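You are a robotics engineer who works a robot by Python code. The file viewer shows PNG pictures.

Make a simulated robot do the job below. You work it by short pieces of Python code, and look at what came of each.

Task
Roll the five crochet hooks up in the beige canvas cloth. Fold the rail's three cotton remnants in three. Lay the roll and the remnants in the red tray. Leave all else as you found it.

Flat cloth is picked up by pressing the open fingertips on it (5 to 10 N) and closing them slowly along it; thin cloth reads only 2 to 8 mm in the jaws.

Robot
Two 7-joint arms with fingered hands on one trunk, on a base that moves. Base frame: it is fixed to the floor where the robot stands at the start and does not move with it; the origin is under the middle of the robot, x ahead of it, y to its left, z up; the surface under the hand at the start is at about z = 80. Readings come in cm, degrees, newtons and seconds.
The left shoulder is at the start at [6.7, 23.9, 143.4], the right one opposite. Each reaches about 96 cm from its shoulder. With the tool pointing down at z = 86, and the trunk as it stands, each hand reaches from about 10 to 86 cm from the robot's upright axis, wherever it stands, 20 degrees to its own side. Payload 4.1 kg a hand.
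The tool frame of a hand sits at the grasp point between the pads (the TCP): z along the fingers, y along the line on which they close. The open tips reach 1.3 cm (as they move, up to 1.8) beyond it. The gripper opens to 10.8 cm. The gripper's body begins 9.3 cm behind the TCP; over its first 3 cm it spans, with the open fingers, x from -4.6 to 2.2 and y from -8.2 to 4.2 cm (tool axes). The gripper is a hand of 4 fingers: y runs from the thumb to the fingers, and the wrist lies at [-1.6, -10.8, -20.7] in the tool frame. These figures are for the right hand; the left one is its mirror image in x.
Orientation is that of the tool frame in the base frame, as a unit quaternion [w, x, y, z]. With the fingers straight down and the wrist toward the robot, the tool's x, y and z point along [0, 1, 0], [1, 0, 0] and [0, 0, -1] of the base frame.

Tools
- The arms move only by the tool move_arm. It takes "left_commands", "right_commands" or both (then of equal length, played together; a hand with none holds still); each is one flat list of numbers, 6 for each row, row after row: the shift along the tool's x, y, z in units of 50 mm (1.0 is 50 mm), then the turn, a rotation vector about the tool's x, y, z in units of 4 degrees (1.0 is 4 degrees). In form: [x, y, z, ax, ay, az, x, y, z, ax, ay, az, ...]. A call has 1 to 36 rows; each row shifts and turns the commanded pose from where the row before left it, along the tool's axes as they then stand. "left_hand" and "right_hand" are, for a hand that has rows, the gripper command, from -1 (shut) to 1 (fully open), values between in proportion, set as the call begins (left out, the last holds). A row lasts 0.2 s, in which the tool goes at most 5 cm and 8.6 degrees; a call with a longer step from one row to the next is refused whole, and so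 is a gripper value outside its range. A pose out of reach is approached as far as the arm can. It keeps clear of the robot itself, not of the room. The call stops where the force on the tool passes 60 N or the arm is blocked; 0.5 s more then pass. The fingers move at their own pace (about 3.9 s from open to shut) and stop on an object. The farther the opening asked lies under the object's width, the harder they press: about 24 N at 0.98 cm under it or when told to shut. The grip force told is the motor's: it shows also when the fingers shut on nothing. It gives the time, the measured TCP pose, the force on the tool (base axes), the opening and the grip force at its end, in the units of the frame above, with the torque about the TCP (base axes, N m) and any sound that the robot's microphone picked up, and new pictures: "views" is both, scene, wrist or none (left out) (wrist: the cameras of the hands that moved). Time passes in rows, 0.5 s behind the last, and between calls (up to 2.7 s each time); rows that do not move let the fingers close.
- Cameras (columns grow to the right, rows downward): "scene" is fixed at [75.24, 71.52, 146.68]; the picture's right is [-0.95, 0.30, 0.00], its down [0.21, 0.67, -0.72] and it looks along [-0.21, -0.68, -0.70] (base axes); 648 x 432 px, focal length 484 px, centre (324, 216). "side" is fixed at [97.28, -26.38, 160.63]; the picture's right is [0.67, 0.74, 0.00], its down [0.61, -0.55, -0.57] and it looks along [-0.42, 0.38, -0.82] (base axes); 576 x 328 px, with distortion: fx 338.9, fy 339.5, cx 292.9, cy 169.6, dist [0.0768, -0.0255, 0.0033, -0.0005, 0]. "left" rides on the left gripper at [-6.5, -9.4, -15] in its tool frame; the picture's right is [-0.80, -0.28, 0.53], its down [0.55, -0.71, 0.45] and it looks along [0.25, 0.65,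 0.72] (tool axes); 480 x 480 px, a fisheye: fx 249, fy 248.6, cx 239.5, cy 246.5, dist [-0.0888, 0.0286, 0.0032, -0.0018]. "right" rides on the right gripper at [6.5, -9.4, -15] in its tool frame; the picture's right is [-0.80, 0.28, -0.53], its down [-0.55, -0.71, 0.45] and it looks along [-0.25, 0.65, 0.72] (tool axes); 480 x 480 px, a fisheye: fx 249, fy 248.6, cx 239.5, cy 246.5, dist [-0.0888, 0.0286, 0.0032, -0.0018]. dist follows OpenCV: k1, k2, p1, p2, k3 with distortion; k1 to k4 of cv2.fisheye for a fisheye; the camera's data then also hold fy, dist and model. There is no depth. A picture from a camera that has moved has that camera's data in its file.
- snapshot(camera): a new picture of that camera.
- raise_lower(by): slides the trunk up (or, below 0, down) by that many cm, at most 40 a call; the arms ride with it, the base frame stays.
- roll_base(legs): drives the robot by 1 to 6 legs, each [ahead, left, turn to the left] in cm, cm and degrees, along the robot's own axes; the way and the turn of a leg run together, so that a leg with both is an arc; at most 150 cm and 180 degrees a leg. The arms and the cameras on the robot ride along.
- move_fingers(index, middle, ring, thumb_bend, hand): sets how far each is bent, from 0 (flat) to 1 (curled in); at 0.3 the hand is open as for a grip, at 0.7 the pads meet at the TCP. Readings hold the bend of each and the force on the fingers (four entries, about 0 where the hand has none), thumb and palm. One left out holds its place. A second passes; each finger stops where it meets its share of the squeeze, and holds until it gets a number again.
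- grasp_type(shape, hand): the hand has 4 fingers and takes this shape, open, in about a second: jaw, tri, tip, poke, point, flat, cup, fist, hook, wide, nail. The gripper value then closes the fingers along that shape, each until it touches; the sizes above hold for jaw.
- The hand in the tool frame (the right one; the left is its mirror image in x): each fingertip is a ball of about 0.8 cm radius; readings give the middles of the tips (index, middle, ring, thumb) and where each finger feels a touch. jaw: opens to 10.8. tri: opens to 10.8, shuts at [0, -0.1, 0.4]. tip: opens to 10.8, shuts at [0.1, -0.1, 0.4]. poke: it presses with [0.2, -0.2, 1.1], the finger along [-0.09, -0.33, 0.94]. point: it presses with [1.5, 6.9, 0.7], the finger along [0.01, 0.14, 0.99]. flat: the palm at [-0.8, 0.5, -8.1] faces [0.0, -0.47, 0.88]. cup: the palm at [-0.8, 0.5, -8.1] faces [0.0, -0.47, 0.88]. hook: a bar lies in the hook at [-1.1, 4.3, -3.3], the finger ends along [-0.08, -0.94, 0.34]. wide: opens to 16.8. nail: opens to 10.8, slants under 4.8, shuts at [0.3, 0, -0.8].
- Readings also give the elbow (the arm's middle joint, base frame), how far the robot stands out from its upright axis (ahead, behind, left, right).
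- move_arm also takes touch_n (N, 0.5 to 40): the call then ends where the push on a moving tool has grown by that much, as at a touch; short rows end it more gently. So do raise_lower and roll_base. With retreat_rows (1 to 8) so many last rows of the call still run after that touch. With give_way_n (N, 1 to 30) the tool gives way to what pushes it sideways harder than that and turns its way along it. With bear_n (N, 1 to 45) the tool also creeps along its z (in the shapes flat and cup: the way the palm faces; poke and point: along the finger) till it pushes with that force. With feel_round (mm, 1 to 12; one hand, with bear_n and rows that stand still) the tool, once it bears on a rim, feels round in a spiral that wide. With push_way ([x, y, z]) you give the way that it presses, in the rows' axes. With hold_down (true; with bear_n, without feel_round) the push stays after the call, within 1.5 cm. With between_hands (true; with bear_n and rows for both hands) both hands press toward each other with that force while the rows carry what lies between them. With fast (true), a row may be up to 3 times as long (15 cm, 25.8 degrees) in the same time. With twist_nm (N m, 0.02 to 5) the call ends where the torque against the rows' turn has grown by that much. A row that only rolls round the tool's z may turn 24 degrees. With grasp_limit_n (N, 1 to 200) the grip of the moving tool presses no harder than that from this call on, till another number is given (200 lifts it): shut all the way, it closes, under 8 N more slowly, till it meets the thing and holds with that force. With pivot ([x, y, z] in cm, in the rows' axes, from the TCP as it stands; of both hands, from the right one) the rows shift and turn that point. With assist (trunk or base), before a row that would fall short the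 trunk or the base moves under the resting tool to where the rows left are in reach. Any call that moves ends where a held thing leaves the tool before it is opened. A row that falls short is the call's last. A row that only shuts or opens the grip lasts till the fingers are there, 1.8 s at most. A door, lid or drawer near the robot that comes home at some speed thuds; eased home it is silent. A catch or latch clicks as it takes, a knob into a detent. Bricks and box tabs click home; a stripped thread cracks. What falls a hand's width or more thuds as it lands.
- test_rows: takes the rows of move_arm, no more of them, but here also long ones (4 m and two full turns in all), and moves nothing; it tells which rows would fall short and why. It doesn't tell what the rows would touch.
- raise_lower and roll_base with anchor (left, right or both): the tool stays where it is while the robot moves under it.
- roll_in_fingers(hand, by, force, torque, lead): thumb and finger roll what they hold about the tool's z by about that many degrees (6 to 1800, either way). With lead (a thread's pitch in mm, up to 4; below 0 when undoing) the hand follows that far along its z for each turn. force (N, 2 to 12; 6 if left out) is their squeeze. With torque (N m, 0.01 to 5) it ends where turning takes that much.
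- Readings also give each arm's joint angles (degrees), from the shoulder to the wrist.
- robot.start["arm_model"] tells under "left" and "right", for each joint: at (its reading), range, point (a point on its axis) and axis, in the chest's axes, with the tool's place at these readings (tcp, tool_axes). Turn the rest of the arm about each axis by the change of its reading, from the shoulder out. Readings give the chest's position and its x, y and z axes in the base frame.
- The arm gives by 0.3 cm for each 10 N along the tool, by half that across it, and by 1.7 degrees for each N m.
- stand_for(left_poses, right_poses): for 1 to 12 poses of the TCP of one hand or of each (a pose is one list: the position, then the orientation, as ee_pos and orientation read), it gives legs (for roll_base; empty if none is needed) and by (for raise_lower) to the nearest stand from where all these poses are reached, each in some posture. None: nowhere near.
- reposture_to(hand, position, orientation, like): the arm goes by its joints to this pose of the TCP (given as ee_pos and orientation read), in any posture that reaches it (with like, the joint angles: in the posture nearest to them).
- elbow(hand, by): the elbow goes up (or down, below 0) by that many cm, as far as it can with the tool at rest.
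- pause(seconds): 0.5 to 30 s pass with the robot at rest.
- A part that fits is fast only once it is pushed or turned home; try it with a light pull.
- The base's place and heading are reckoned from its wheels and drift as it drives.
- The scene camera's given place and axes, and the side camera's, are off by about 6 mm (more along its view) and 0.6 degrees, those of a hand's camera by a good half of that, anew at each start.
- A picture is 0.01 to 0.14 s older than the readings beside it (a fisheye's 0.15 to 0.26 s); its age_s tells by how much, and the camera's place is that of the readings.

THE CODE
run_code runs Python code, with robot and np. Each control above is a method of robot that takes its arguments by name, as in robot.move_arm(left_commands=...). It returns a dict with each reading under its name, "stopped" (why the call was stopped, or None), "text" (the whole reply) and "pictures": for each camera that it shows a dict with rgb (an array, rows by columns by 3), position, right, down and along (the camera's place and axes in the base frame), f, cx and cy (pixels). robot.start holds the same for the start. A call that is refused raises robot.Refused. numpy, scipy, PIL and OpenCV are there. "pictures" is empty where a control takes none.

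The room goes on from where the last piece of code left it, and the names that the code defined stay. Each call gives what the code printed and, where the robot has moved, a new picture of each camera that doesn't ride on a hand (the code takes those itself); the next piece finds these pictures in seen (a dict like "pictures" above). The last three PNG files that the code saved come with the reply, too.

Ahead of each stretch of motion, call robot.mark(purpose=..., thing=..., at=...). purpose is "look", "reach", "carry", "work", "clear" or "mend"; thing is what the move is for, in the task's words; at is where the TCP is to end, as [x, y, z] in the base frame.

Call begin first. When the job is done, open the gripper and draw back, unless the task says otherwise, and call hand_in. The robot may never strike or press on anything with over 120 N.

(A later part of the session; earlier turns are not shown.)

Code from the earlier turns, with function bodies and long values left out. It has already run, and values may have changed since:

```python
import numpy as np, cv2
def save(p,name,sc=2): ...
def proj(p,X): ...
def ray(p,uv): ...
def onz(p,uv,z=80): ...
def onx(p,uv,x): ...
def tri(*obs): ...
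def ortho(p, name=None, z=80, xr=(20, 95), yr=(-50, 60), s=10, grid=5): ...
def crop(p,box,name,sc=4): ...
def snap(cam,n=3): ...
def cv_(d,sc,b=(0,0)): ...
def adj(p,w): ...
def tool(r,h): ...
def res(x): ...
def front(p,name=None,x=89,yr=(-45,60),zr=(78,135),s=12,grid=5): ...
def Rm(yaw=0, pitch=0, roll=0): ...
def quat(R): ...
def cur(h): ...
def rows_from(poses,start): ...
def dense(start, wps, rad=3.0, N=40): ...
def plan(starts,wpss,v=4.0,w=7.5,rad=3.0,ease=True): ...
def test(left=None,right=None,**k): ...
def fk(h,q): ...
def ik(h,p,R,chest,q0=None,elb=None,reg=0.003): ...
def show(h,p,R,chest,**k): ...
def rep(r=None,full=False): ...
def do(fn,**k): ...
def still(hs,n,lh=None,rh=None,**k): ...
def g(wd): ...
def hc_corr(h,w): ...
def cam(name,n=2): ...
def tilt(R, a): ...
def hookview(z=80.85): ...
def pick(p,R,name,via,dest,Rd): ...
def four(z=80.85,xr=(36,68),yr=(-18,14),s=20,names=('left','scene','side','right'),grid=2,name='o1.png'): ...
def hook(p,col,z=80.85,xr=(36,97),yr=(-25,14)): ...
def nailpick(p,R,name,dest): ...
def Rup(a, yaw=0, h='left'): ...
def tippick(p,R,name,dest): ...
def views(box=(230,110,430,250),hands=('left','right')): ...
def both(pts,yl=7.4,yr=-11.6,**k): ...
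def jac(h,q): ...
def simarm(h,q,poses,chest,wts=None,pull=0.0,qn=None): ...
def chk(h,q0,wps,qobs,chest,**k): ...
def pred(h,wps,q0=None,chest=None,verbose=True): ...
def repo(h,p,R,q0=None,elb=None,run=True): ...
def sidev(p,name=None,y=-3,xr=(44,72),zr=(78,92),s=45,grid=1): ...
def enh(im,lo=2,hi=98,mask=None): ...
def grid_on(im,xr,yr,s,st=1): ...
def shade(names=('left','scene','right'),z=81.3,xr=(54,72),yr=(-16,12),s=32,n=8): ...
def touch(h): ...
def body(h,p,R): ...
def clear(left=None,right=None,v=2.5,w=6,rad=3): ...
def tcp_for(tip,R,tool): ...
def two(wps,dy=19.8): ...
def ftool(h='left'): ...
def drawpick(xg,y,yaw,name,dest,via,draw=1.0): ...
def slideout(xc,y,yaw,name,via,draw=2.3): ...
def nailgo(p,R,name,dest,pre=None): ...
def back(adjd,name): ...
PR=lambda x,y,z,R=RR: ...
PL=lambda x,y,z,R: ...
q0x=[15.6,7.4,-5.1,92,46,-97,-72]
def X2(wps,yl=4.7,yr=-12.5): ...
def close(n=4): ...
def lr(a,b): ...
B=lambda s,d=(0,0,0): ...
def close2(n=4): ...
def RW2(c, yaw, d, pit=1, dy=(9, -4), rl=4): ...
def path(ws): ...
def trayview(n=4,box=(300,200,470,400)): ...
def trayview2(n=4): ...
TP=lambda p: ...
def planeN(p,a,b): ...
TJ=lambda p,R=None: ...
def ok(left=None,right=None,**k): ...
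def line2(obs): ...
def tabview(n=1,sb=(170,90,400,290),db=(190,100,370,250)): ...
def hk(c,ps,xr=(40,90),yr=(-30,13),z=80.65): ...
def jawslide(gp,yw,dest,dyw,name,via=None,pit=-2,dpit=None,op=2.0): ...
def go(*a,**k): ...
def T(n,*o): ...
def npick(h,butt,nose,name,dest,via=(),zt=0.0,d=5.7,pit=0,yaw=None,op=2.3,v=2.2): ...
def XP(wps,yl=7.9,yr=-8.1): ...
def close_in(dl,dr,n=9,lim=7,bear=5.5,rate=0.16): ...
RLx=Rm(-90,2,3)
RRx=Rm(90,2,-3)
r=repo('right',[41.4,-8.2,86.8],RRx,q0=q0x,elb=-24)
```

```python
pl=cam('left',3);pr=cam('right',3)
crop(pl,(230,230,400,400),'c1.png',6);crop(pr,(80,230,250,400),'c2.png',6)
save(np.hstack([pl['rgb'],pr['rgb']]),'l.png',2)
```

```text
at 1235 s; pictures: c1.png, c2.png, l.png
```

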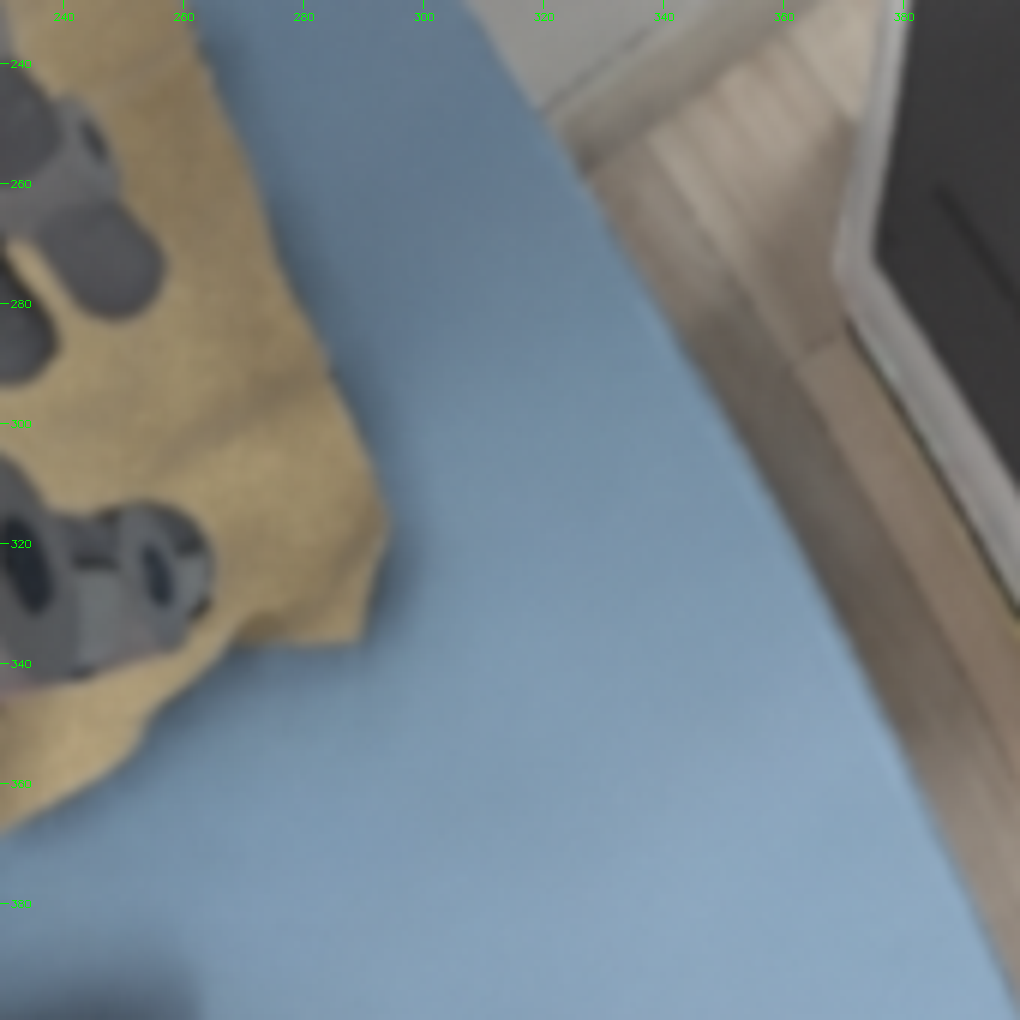

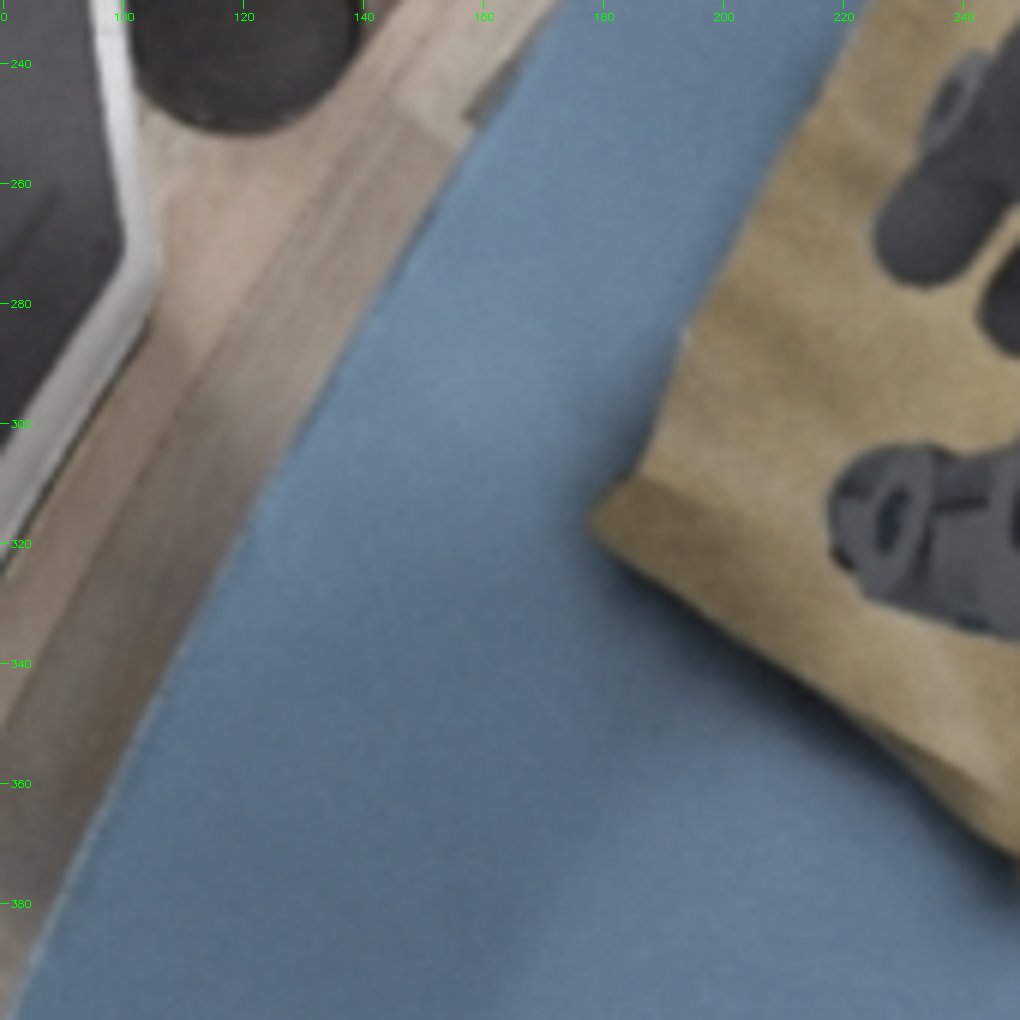

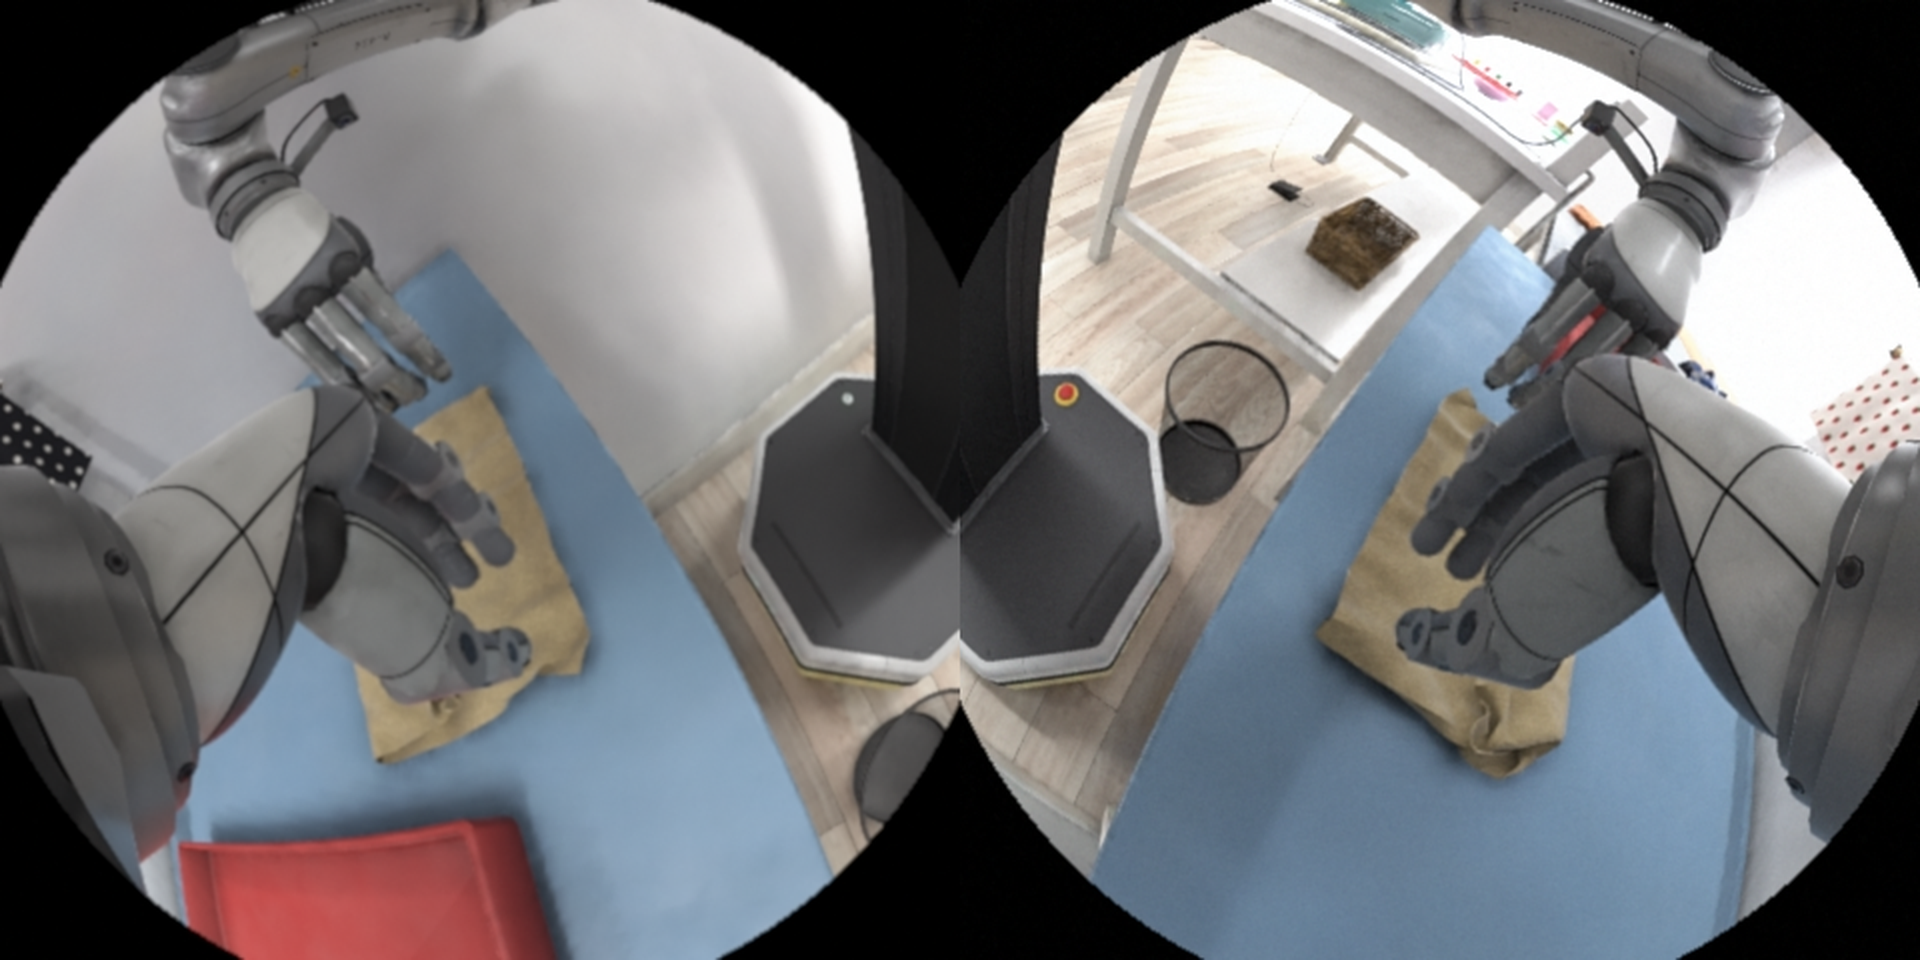

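```python
print('NR',tri((pl,(243,193.5)),(pr,(177.5,316.5))))
Sx=cam('scene',3)
print('NL',tri((pl,(289.5,336.5)),(Sx,(394.3,214.3))))
for u in [(294,316),(284,289),(270,335),(254,349)]: print(u,onz(pl,u,80.4).round(2),onz(pl,u,81.0).round(2))
for u in [(186,308),(194,285),(220,348),(200,334)]: print(u,onz(pr,u,80.4).round(2),onz(pr,u,81.0).round(2))
```

```text
NR (array([39.8 , -9.94, 80.24]), [0.35, 0.35])
NL (array([41.98, 11.95, 81.02]), [0.01, 0.01])
(294, 316) [40.99 10.11 80.4 ] [40.81 10.37 81.  ]
(284, 289) [40.79  6.95 80.4 ] [40.61  7.3  81.  ]
(270, 335) [43.98 10.59 80.4 ] [43.72 10.83 81.  ]
(254, 349) [46.15 11.13 80.4 ] [45.83 11.36 81.  ]
(186, 308) [39.79 -8.83 80.4 ] [39.62 -9.11 81.  ]
(194, 285) [39.54 -6.24 80.4 ] [39.38 -6.59 81.  ]
(220, 348) [ 44.47 -10.72  80.4 ] [ 44.16 -10.94  81.  ]
(200, 334) [ 42.04 -10.42  80.4 ] [ 41.8  -10.65  81.  ]
at 1235 s; pictures: none, as the robot has not moved
```

```python
wl=[([42.2,8.25,83.2],RLx),([42.2,8.2,81.65],RLx)];wr=[([41.3,-7.15,83.2],RRx),([41.3,-7.1,81.65],RRx)]
clear(wl,wr)
go(left=wl,right=wr,lh=g(2.5),rh=g(2.55),v=1.6,rad=0.5)
still(['left','right'],2,bear_n=5.5);rep(full=True)
r=close_in([0,-0.95,0],[0,0.95,0],n=8);rep(full=True)
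robot.mark(purpose='work',thing='tail of the beige canvas cloth',at=[58.5,7.2,83.0])
yl,yr=cur('left')[0][1],cur('right')[0][1]
go(left=[([42.4,yl,82.8],RLx),([43.4,yl,84.6],RLx)],right=[([41.6,yr,82.8],RRx),([42.8,yr,84.6],RRx)],lh=-1,rh=-1,grasp_limit_n=14,v=0.9,rad=1,ease=False);rep(full=True)
pl,pr,sd,Sx=tabview(2,sb=(280,110,430,250),db=(190,120,330,240))
```

```text
clear [5.8 4.9 4.2 4.2]
t 1237.3 stopped: None | base [1.98, -0.21, -0.4] chest [2.02, -0.09, 143.4] out [46.0, 29.0, 39.0, 38.0]
  left [42.19  8.17 81.6 ] F [1.7, 1.0, 0.5] w 2.55 gf 0.1 ff [0.0, 0.0, 0.0, 0.0, 0.0, 0.0] elb [10.6, 31.4, 105.8] q [-1.4, 13.7, -28.9, 103.0, 44.1, -73.3, -64.0]
     tips [[41.29, 6.11, 81.15], [43.2, 6.24, 81.3], [44.98, 6.04, 81.84], [42.25, 10.34, 81.23]] tool [[-0.92, 2.04, 0.47], [0.99, 1.92, 0.42], [2.8, 2.13, -0.02], [0.04, -2.18, 0.3]] [0.61, 0.61, 0.6, 0.6]
  right [41.33 -7.06 81.48] F [-0.8, -1.0, 1.2] w 2.53 gf 0.0 ff [0.0, 0.1, 0.0, 0.0, 0.1, 0.0] elb [10.2, -31.4, 105.8] q [-1.6, 13.5, -31.4, 103.3, 42.8, -72.0, -62.0]
     tips [[40.6, -4.99, 81.07], [42.37, -5.04, 81.19], [44.05, -4.94, 81.66], [41.46, -9.07, 81.06]] tool [[0.76, 2.05, 0.44], [-1.01, 2.01, 0.41], [-2.71, 2.14, 0.03], [-0.12, -2.02, 0.36]] [0.6, 0.61, 0.61, 0.6]
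   > left_touch: [-, -, -, [-0.02, -0.87, 0.95]]
t 1239.4 stopped: None | base [1.98, -0.21, -0.4] chest [1.95, -0.08, 143.39] out [46.0, 29.0, 38.0, 38.0]
  left [42.26  7.24 81.47] F [2.6, 2.8, 5.4] w 0.0 gf 7.0 ff [0.0, 0.0, 0.1, 0.0, 4.1, 0.0] elb [10.9, 30.9, 105.7] q [-1.0, 12.9, -29.6, 102.3, 43.4, -72.9, -63.6]
     tips [[41.39, 7.07, 81.02], [43.27, 7.25, 81.14], [45.09, 7.22, 81.67], [42.22, 8.05, 81.02]] tool [[-0.89, 0.16, 0.41], [0.99, -0.02, 0.38], [2.84, 0.02, -0.05], [-0.06, -0.82, 0.42]] [0.7, 0.72, 0.72, 0.7]
  right [41.33 -6.19 81.49] F [0.9, -0.9, 3.4] w 0.0 gf 7.0 ff [0.0, 0.0, 0.0, 0.0, 0.1, 0.0] elb [10.4, -30.9, 105.7] q [-1.3, 12.8, -32.1, 103.0, 41.9, -71.8, -61.3]
     tips [[40.43, -6.14, 80.99], [42.33, -6.27, 81.08], [43.97, -6.14, 81.62], [41.21, -6.94, 81.01]] tool [[0.92, 0.03, 0.46], [-0.98, -0.09, 0.46], [-2.64, 0.06, 0.0], [0.14, -0.77, 0.45]] [0.7, 0.72, 0.72, 0.7]
t 1240.9 stopped: None | base [1.98, -0.21, -0.4] chest [2.05, -0.09, 143.39] out [47.0, 29.0, 39.0, 38.0]
  left [43.37  7.19 84.41] F [1.3, 1.1, 0.3] w 0.0 gf 3.3 ff [0.0, 0.1, 0.0, 0.1, 0.0, 0.0] elb [11.9, 31.3, 105.9] q [0.4, 13.6, -29.0, 106.0, 44.1, -76.3, -60.3]
     tips [[42.5, 7.01, 83.96], [44.43, 6.85, 84.08], [46.17, 6.8, 84.56], [43.27, 7.88, 83.96]] tool [[-0.89, 0.16, 0.41], [1.04, 0.33, 0.4], [2.8, 0.39, 0.01], [-0.12, -0.71, 0.42]] [0.7, 0.71, 0.71, 0.7]
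  right [42.71 -6.13 84.42] F [0.0, 0.3, -3.4] w 0.0 gf 2.8 ff [0.0, 0.1, 0.0, 0.1, 0.0, 0.0] elb [11.7, -31.4, 105.8] q [0.5, 13.5, -31.4, 106.3, 43.3, -75.1, -58.9]
     tips [[41.92, -5.97, 84.01], [43.65, -5.83, 84.1], [45.43, -5.71, 84.53], [42.58, -6.94, 83.97]] tool [[0.81, 0.15, 0.37], [-0.92, 0.28, 0.38], [-2.72, 0.42, 0.05], [0.15, -0.83, 0.41]] [0.7, 0.71, 0.71, 0.7]
at 1242 s; pictures: scene, side, l.png, c2.png, c1.png
```

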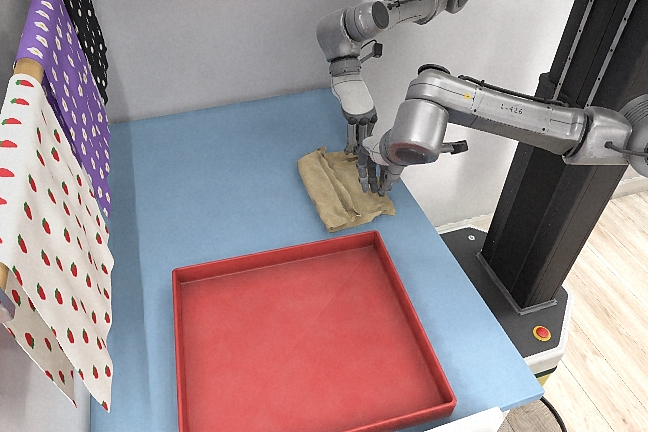

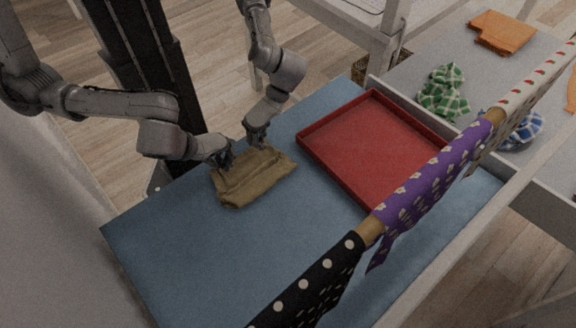

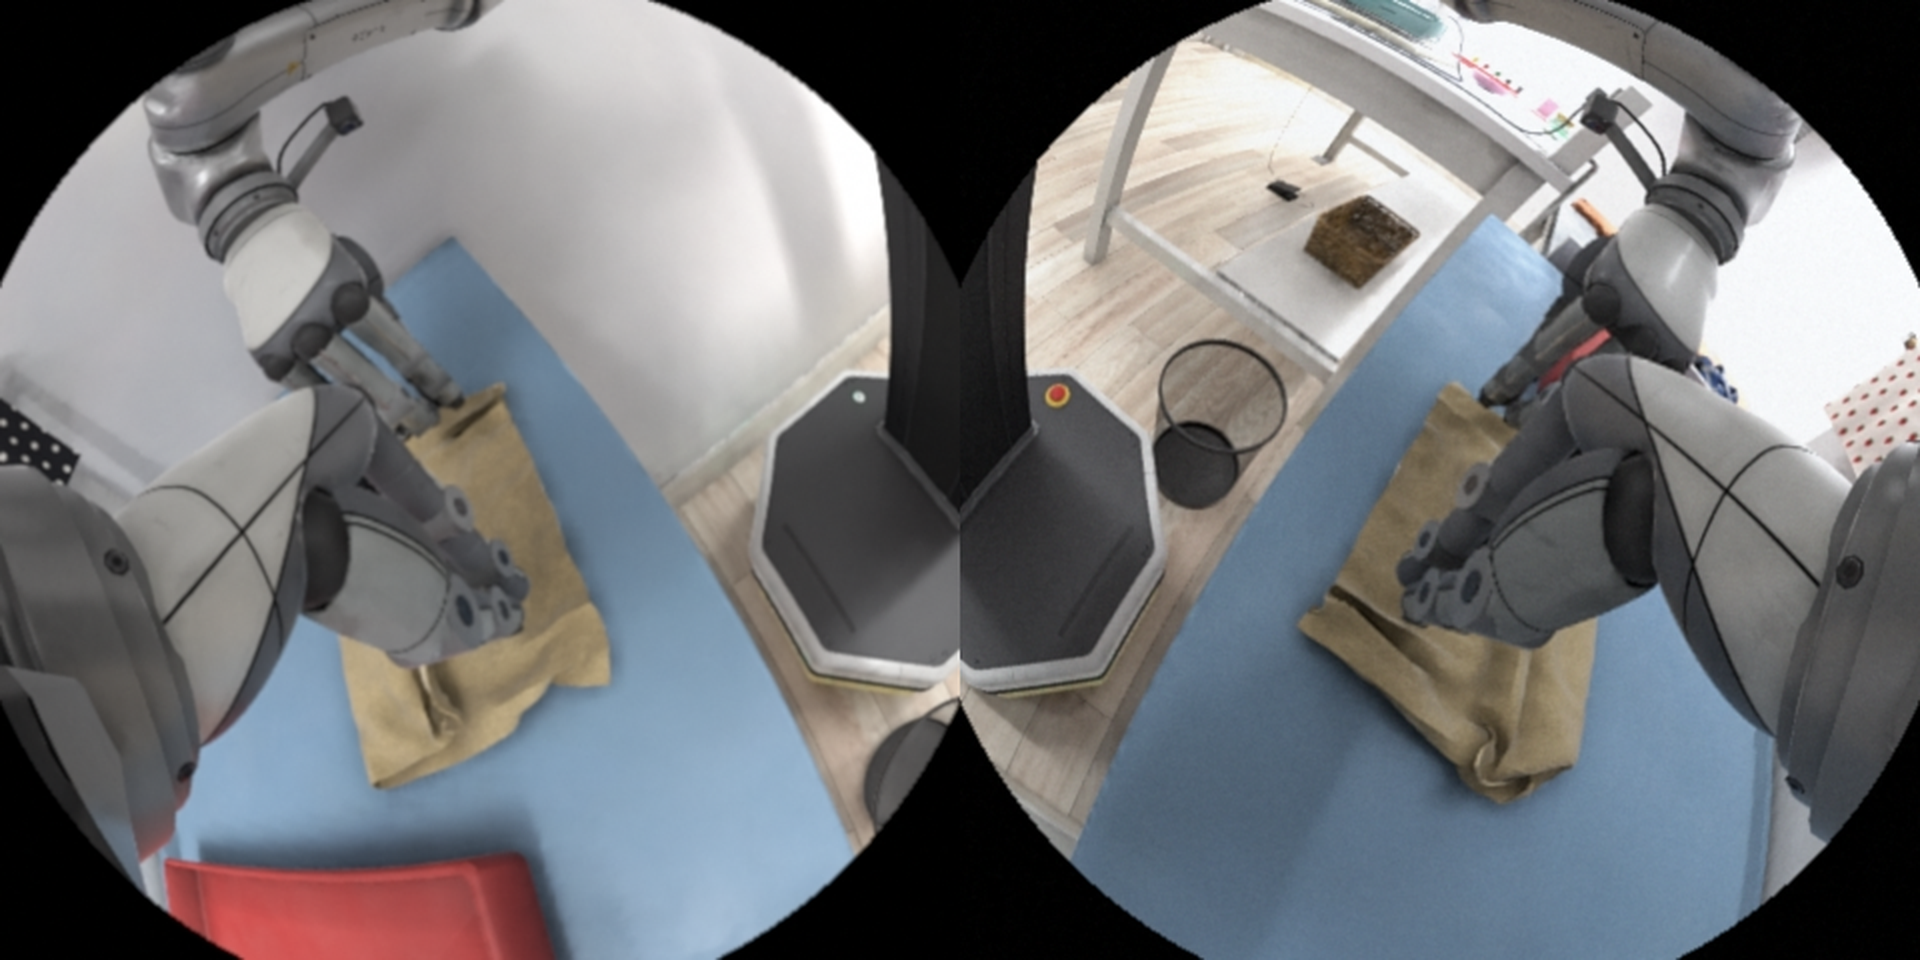

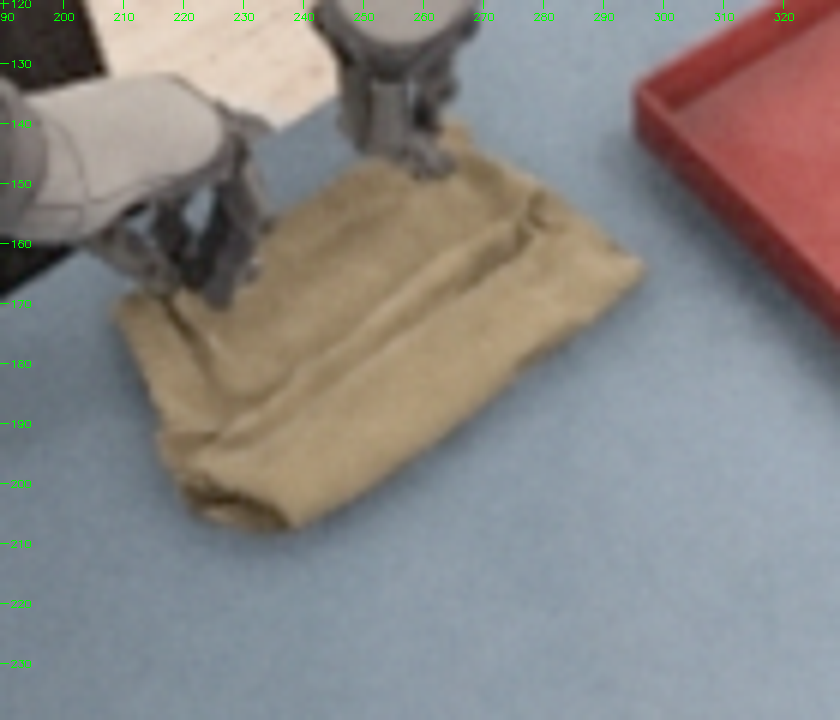

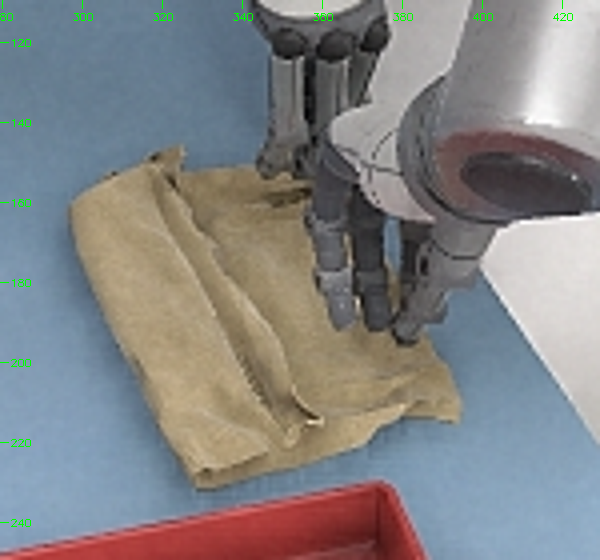

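```python
print(onz(pr,(187,295),80.8).round(2),onz(pr,(215,315),80.8).round(2),onz(pr,(169.5,313),80.5).round(2),'|',onz(pl,(297,302),80.8).round(2),onz(pl,(304,343),80.8).round(2))
robot.mark(purpose='mend',thing='near corners of the beige canvas cloth',at=[42.0,8.3,81.4])
wl=[([42.3,8.2,83.6],RLx),([42.0,8.3,82.9],RLx)];wr=[([41.5,-6.9,83.6],RRx),([41.2,-6.9,82.9],RRx)]
go(left=wl,right=wr,lh=g(2.8),rh=g(2.8),v=0.8,rad=0.5)
ps=four(z=80.5,xr=(37,51),yr=(-13,14),s=28,grid=1);rep(full=True)
```

```text
[39.89 -6.99 80.8 ] [42.82 -7.19 80.8 ] [39.3  -9.08 80.5 ] | [40.61  8.15 80.8 ] [41.49 11.73 80.8 ]
t 1244.0 stopped: None | base [1.98, -0.21, -0.4] chest [2.04, -0.09, 143.39] out [46.0, 29.0, 40.0, 39.0]
  left [41.9   8.29 82.91] F [0.3, 0.5, 0.7] w 2.75 gf 0.1 ff [0.0, 0.1, 0.1, 0.0, 0.1, 0.1] elb [10.4, 32.1, 105.9] q [-1.7, 14.7, -29.1, 105.8, 44.6, -74.4, -62.3]
     tips [[41.0, 6.07, 82.46], [42.99, 6.2, 82.65], [44.74, 6.06, 83.15], [42.0, 10.55, 82.67]] tool [[-0.92, 2.2, 0.48], [1.07, 2.08, 0.39], [2.85, 2.23, -0.01], [0.09, -2.27, 0.16]] [0.59, 0.6, 0.6, 0.59]
  right [41.27 -6.85 82.89] F [2.1, -1.1, 1.5] w 2.77 gf 0.0 ff [0.0, 0.0, 0.0, 0.0, 0.0, 0.1] elb [10.4, -31.9, 105.9] q [-1.3, 14.3, -32.0, 105.8, 42.9, -73.5, -60.1]
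     tips [[40.55, -4.72, 82.58], [42.29, -4.65, 82.57], [43.91, -4.64, 83.12], [41.36, -9.03, 82.6]] tool [[0.73, 2.12, 0.34], [-1.01, 2.18, 0.44], [-2.66, 2.2, -0.03], [-0.07, -2.19, 0.22]] [0.6, 0.6, 0.6, 0.6]
at 1244 s; pictures: scene, side, o1.png
```

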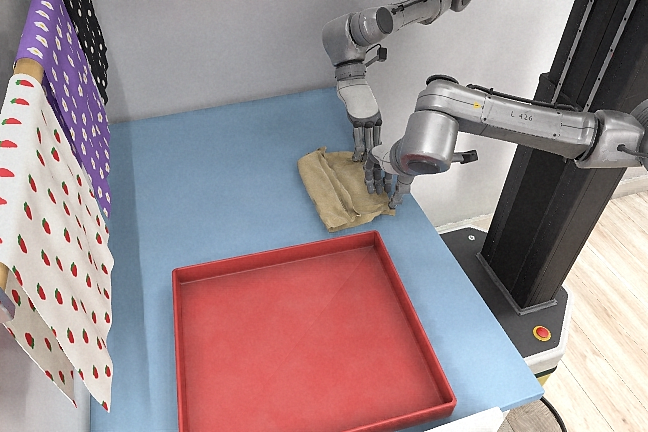

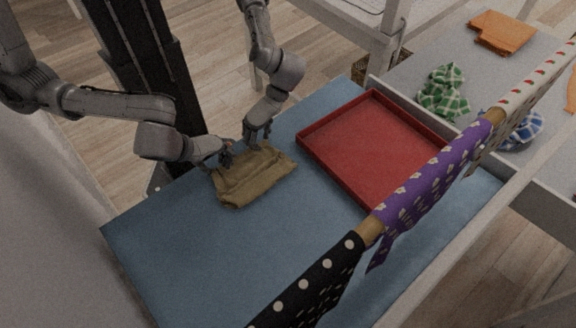

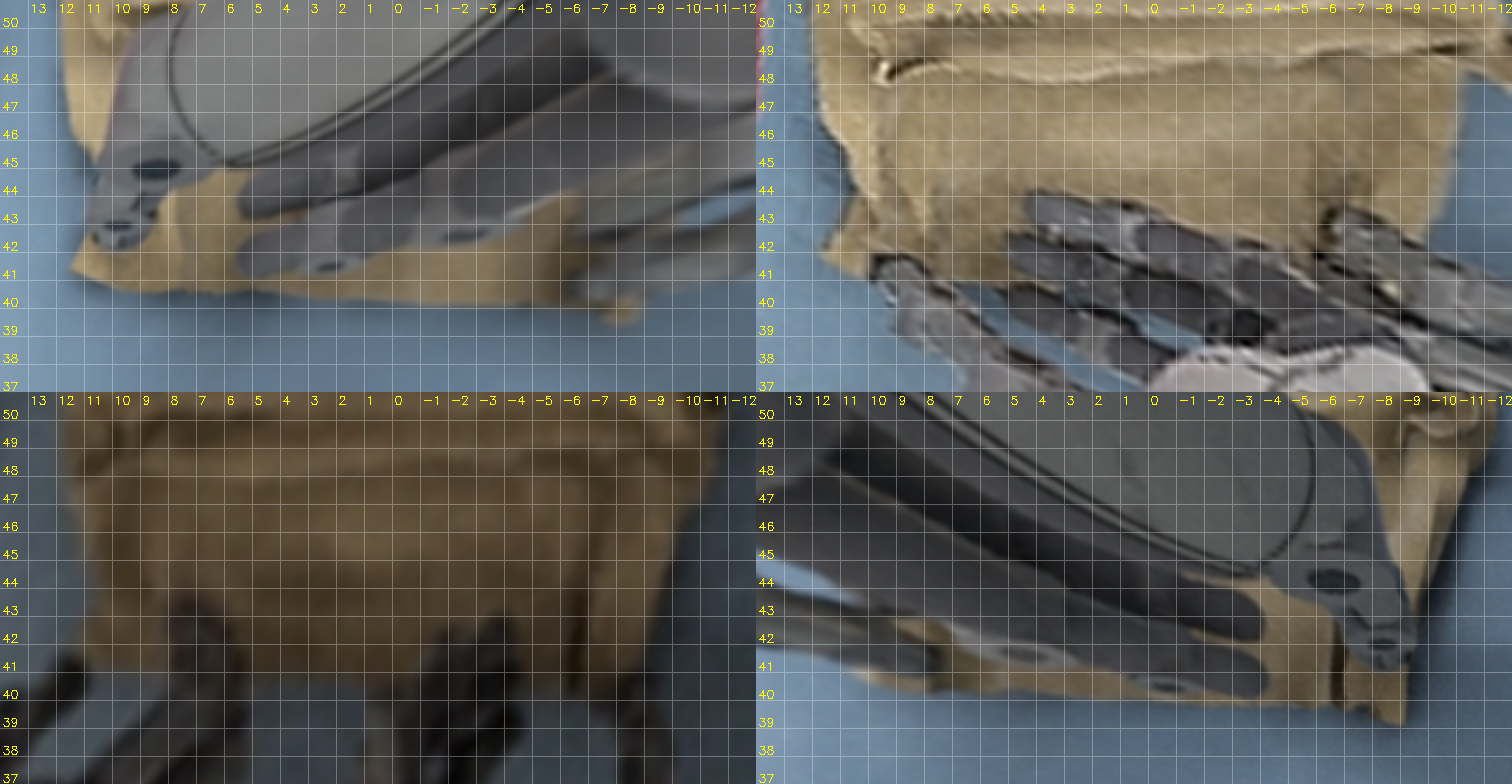

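```python
go(left=[([42.0,8.0,81.45],RLx)],right=[([41.2,-6.2,81.45],RRx)],v=0.8)
still(['left','right'],4,bear_n=7);rep(full=True);touch('left');touch('right')
```

```text
> left_touch: [-, -, -, [-0.36, -2.56, 1.31]]
   > right_touch: [-, -, -, [0.34, -2.5, 1.34]]
t 1245.9 stopped: None | base [1.98, -0.21, -0.4] chest [1.93, -0.08, 143.4] out [46.0, 29.0, 39.0, 38.0]
  left [42.02  8.03 81.43] F [1.0, 1.9, 6.9] w 2.77 gf 0.1 ff [0.1, 0.1, 0.1, 0.0, 0.7, 0.0] elb [10.6, 31.4, 105.8] q [-1.5, 13.7, -29.1, 102.8, 44.2, -72.9, -64.0]
     tips [[41.12, 5.81, 80.98], [43.11, 5.94, 81.17], [44.86, 5.8, 81.66], [42.15, 10.22, 81.06]] tool [[-0.92, 2.2, 0.48], [1.07, 2.08, 0.39], [2.85, 2.23, -0.01], [0.11, -2.2, 0.3]] [0.59, 0.6, 0.6, 0.59]
  right [41.22 -6.22 81.39] F [0.1, -3.0, 6.8] w 2.9 gf 0.0 ff [0.0, 0.0, 0.1, 0.0, 1.1, 0.1] elb [10.4, -31.4, 105.8] q [-1.3, 13.5, -32.8, 103.1, 42.2, -70.8, -61.6]
     tips [[40.5, -4.09, 81.08], [42.24, -4.02, 81.09], [43.86, -4.01, 81.66], [41.31, -8.4, 81.1]] tool [[0.73, 2.12, 0.34], [-1.01, 2.18, 0.44], [-2.66, 2.2, -0.03], [-0.07, -2.19, 0.22]] [0.6, 0.6, 0.6, 0.59]
left touch [('thumb', [41.73, 10.54, 80.02])] [0.1, 0.1, 0.1, 0.0, 0.7, 0.0]
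right touch [('thumb', [40.98, -8.67, 79.95])] [0.0, 0.0, 0.1, 0.0, 1.1, 0.1]
at 1246 s; pictures: scene, side
```

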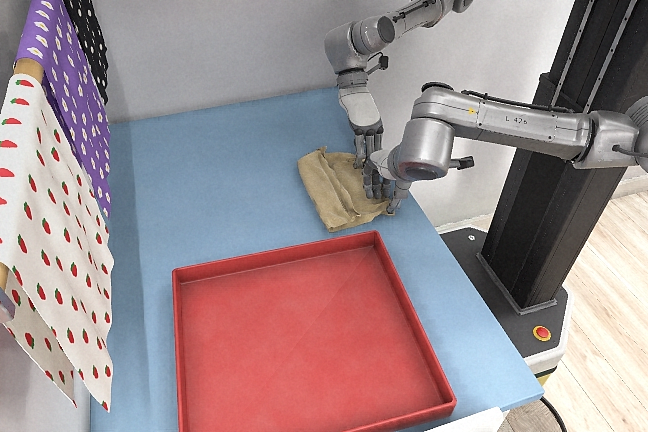

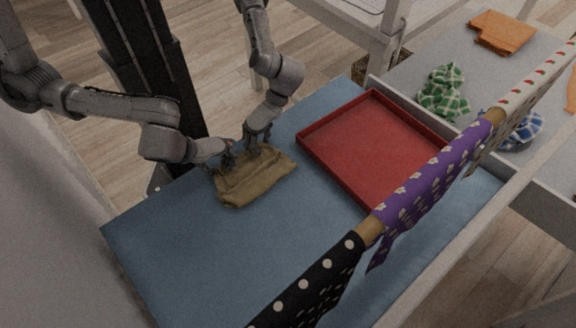

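```python
r=close_in([0,-0.8,0],[0,0.8,0],n=9,lim=7,bear=7,rate=0.13);rep(full=True)
robot.mark(purpose='work',thing='tail of the beige canvas cloth',at=[58.5,7.2,83.0])
yl,yr=cur('left')[0][1],cur('right')[0][1]
go(left=[([42.15,yl-0.1,82.4],RLx),([42.8,yl-0.15,83.8],RLx)],right=[([41.4,yr+0.1,82.4],RRx),([42.1,yr+0.15,83.8],RRx)],lh=-1,rh=-1,grasp_limit_n=14,v=0.6,rad=1,ease=False);rep(full=True)
pl,pr,sd,Sx=tabview(2,sb=(280,110,430,250),db=(190,120,330,240))
```

```text
> left_touch: [-, -, -, [-0.44, -1.55, 1.44]]
t 1248.2 stopped: None | base [1.98, -0.21, -0.4] chest [1.92, -0.09, 143.4] out [46.0, 29.0, 38.0, 38.0]
  left [42.02  7.22 81.5 ] F [2.8, 0.8, 6.4] w 0.0 gf 7.4 ff [0.0, 0.1, 0.0, 0.0, 0.5, 0.0] elb [10.7, 31.0, 105.7] q [-1.3, 13.1, -29.8, 102.6, 43.5, -72.7, -63.5]
     tips [[41.08, 6.86, 80.97], [42.92, 7.01, 81.06], [44.76, 7.21, 81.64], [41.91, 8.25, 81.15]] tool [[-0.97, 0.34, 0.49], [0.87, 0.19, 0.49], [2.74, 0.01, 0.01], [-0.13, -1.04, 0.31]] [0.7, 0.71, 0.72, 0.7]
  right [41.23 -5.51 81.41] F [2.3, -3.9, 6.7] w 0.0 gf 7.4 ff [0.0, 0.0, 0.0, 0.0, 0.3, 0.0] elb [10.5, -30.9, 105.7] q [-1.1, 12.9, -33.4, 102.8, 41.7, -70.7, -61.1]
     tips [[40.44, -4.91, 80.92], [42.27, -5.28, 80.96], [43.95, -5.53, 81.62], [41.13, -6.53, 81.08]] tool [[0.82, 0.59, 0.46], [-1.01, 0.21, 0.52], [-2.73, -0.03, -0.05], [0.12, -1.03, 0.29]] [0.7, 0.71, 0.72, 0.69]
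t 1249.9 stopped: None | base [1.98, -0.21, -0.4] chest [2.03, -0.09, 143.4] out [47.0, 29.0, 39.0, 38.0]
  left [42.79  7.08 83.57] F [0.1, -0.6, -1.5] w 0.0 gf 14.1 ff [0.0, 0.0, 0.1, 0.1, 0.0, 0.1] elb [11.5, 31.3, 105.8] q [-0.1, 13.6, -29.6, 105.2, 44.0, -75.4, -61.3]
     tips [[42.1, 6.82, 82.97], [43.68, 6.86, 83.13], [45.53, 7.04, 83.7], [42.68, 7.79, 83.1]] tool [[-0.72, 0.25, 0.57], [0.87, 0.19, 0.49], [2.74, 0.01, 0.01], [-0.14, -0.73, 0.44]] [0.7, 0.71, 0.72, 0.7]
  right [42.08 -5.33 83.53] F [1.7, -2.6, -1.9] w 0.0 gf 13.6 ff [0.0, 0.0, 0.0, 0.1, 0.0, 0.0] elb [11.3, -31.1, 105.7] q [0.0, 13.1, -32.8, 105.4, 42.0, -73.4, -58.3]
     tips [[41.26, -4.68, 83.1], [43.02, -5.16, 82.95], [44.8, -5.38, 83.72], [41.97, -6.35, 83.2]] tool [[0.84, 0.63, 0.41], [-0.91, 0.15, 0.63], [-2.73, -0.03, -0.05], [0.12, -1.03, 0.29]] [0.7, 0.71, 0.72, 0.69]
at 1251 s; pictures: scene, side, l.png, c2.png, c1.png
```

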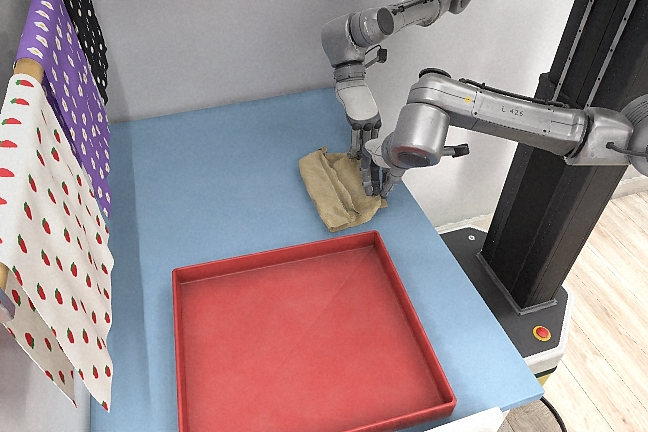

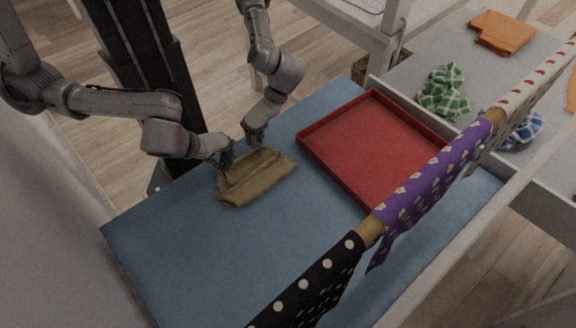

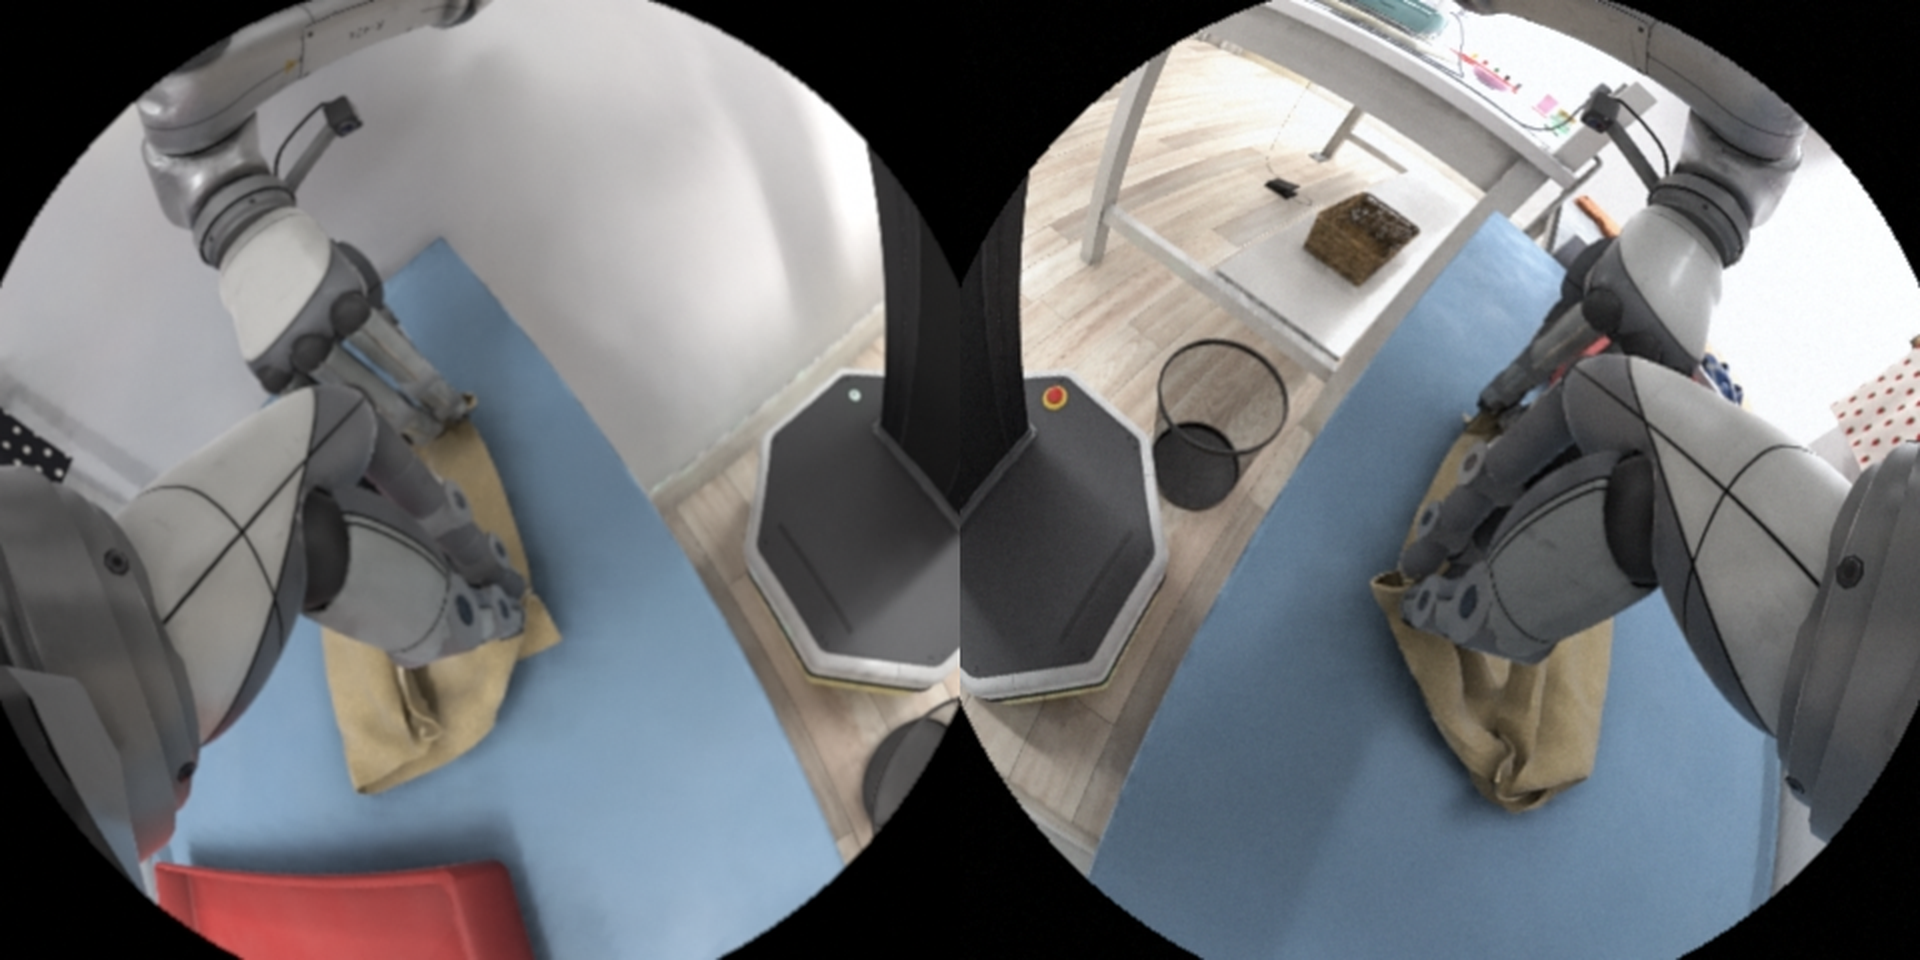

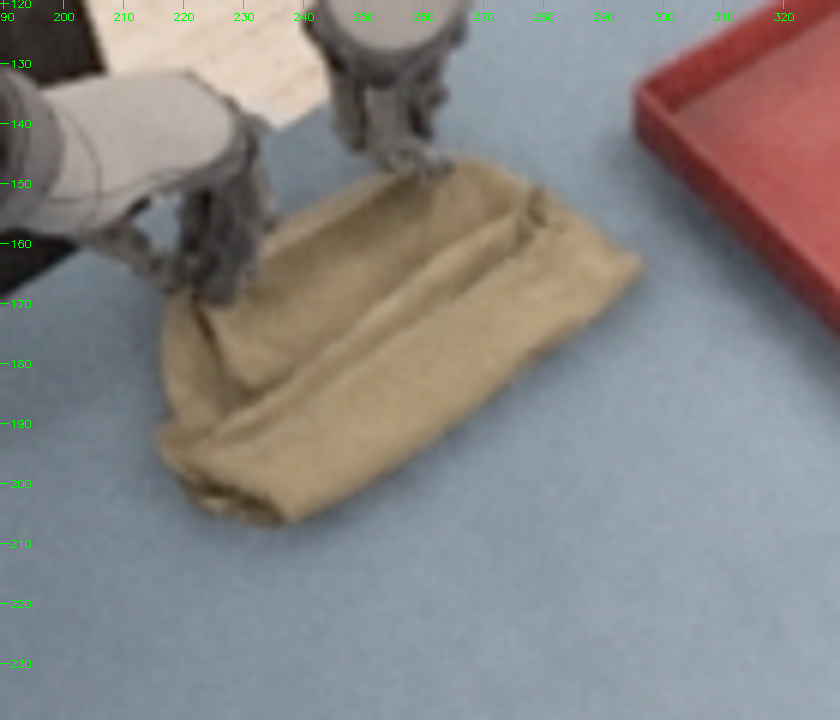

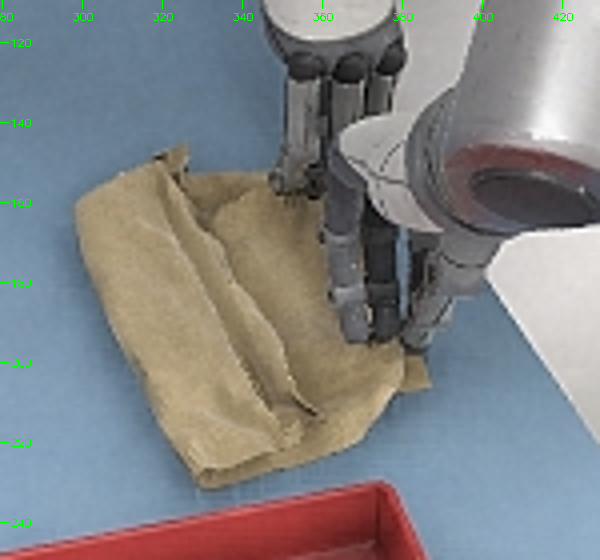

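```python
yl,yr=7.05,-5.35
wl=[([x,yl,z],Rm(-90,2,-a)) for x,z,a in [(44.3,86.0,-1),(46.8,88.0,3),(50.2,89.1,8)]]
wr=[([x,yr,z],Rm(90,2,a)) for x,z,a in [(43.8,86.3,-1),(46.5,88.6,3),(50.2,89.8,8)]]
clear(wl,wr);pred('right',wr)
go(left=wl,right=wr,v=0.9,w=3,rad=1.5);rep(full=True)
pl,pr,sd,Sx=tabview(2,sb=(260,110,410,250),db=(190,120,330,240))
```

```text
clear [1.3 1.2 1.2 1.3 1.3 1.3]
right q [ 17.  12. -26.  96.  55. -87. -51.] elbow [ 22.9 -29.8 108.1] elbow y range -31.1 -29.8 zmin 105.9 wrist y -16.9 -16.8 zmin 105.0
t 1256.4 stopped: None | base [1.98, -0.21, -0.4] chest [2.22, -0.11, 143.33] out [58.0, 29.0, 38.0, 38.0]
  left [50.26  7.03 89.1 ] F [0.5, 2.4, -0.8] w 0.0 gf 13.8 ff [0.0, 0.1, 0.0, 0.0, 0.1, 0.1] elb [22.1, 30.2, 107.7] q [15.0, 12.5, -23.9, 96.7, 54.6, -88.2, -52.7]
     tips [[49.3, 6.94, 88.86], [51.03, 6.64, 88.34], [52.97, 7.02, 88.71], [50.09, 7.63, 88.81]] tool [[-0.92, 0.08, 0.37], [0.87, 0.37, 0.66], [2.74, 0.01, 0.01], [-0.13, -0.61, 0.29]] [0.71, 0.71, 0.72, 0.7]
  right [50.25 -5.33 89.79] F [0.4, 0.1, -0.6] w 0.0 gf 14.3 ff [0.0, 0.0, 0.1, 0.0, 0.1, 0.1] elb [23.0, -30.5, 108.1] q [16.8, 13.0, -27.6, 97.0, 55.3, -86.4, -49.6]
     tips [[49.36, -4.69, 89.52], [51.06, -5.16, 89.04], [52.96, -5.36, 89.46], [50.03, -6.23, 89.49]] tool [[0.84, 0.63, 0.41], [-0.91, 0.15, 0.63], [-2.73, -0.03, -0.05], [0.18, -0.91, 0.3]] [0.7, 0.71, 0.72, 0.7]
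at 1257 s; pictures: scene, side, l.png, c2.png, c1.png
```

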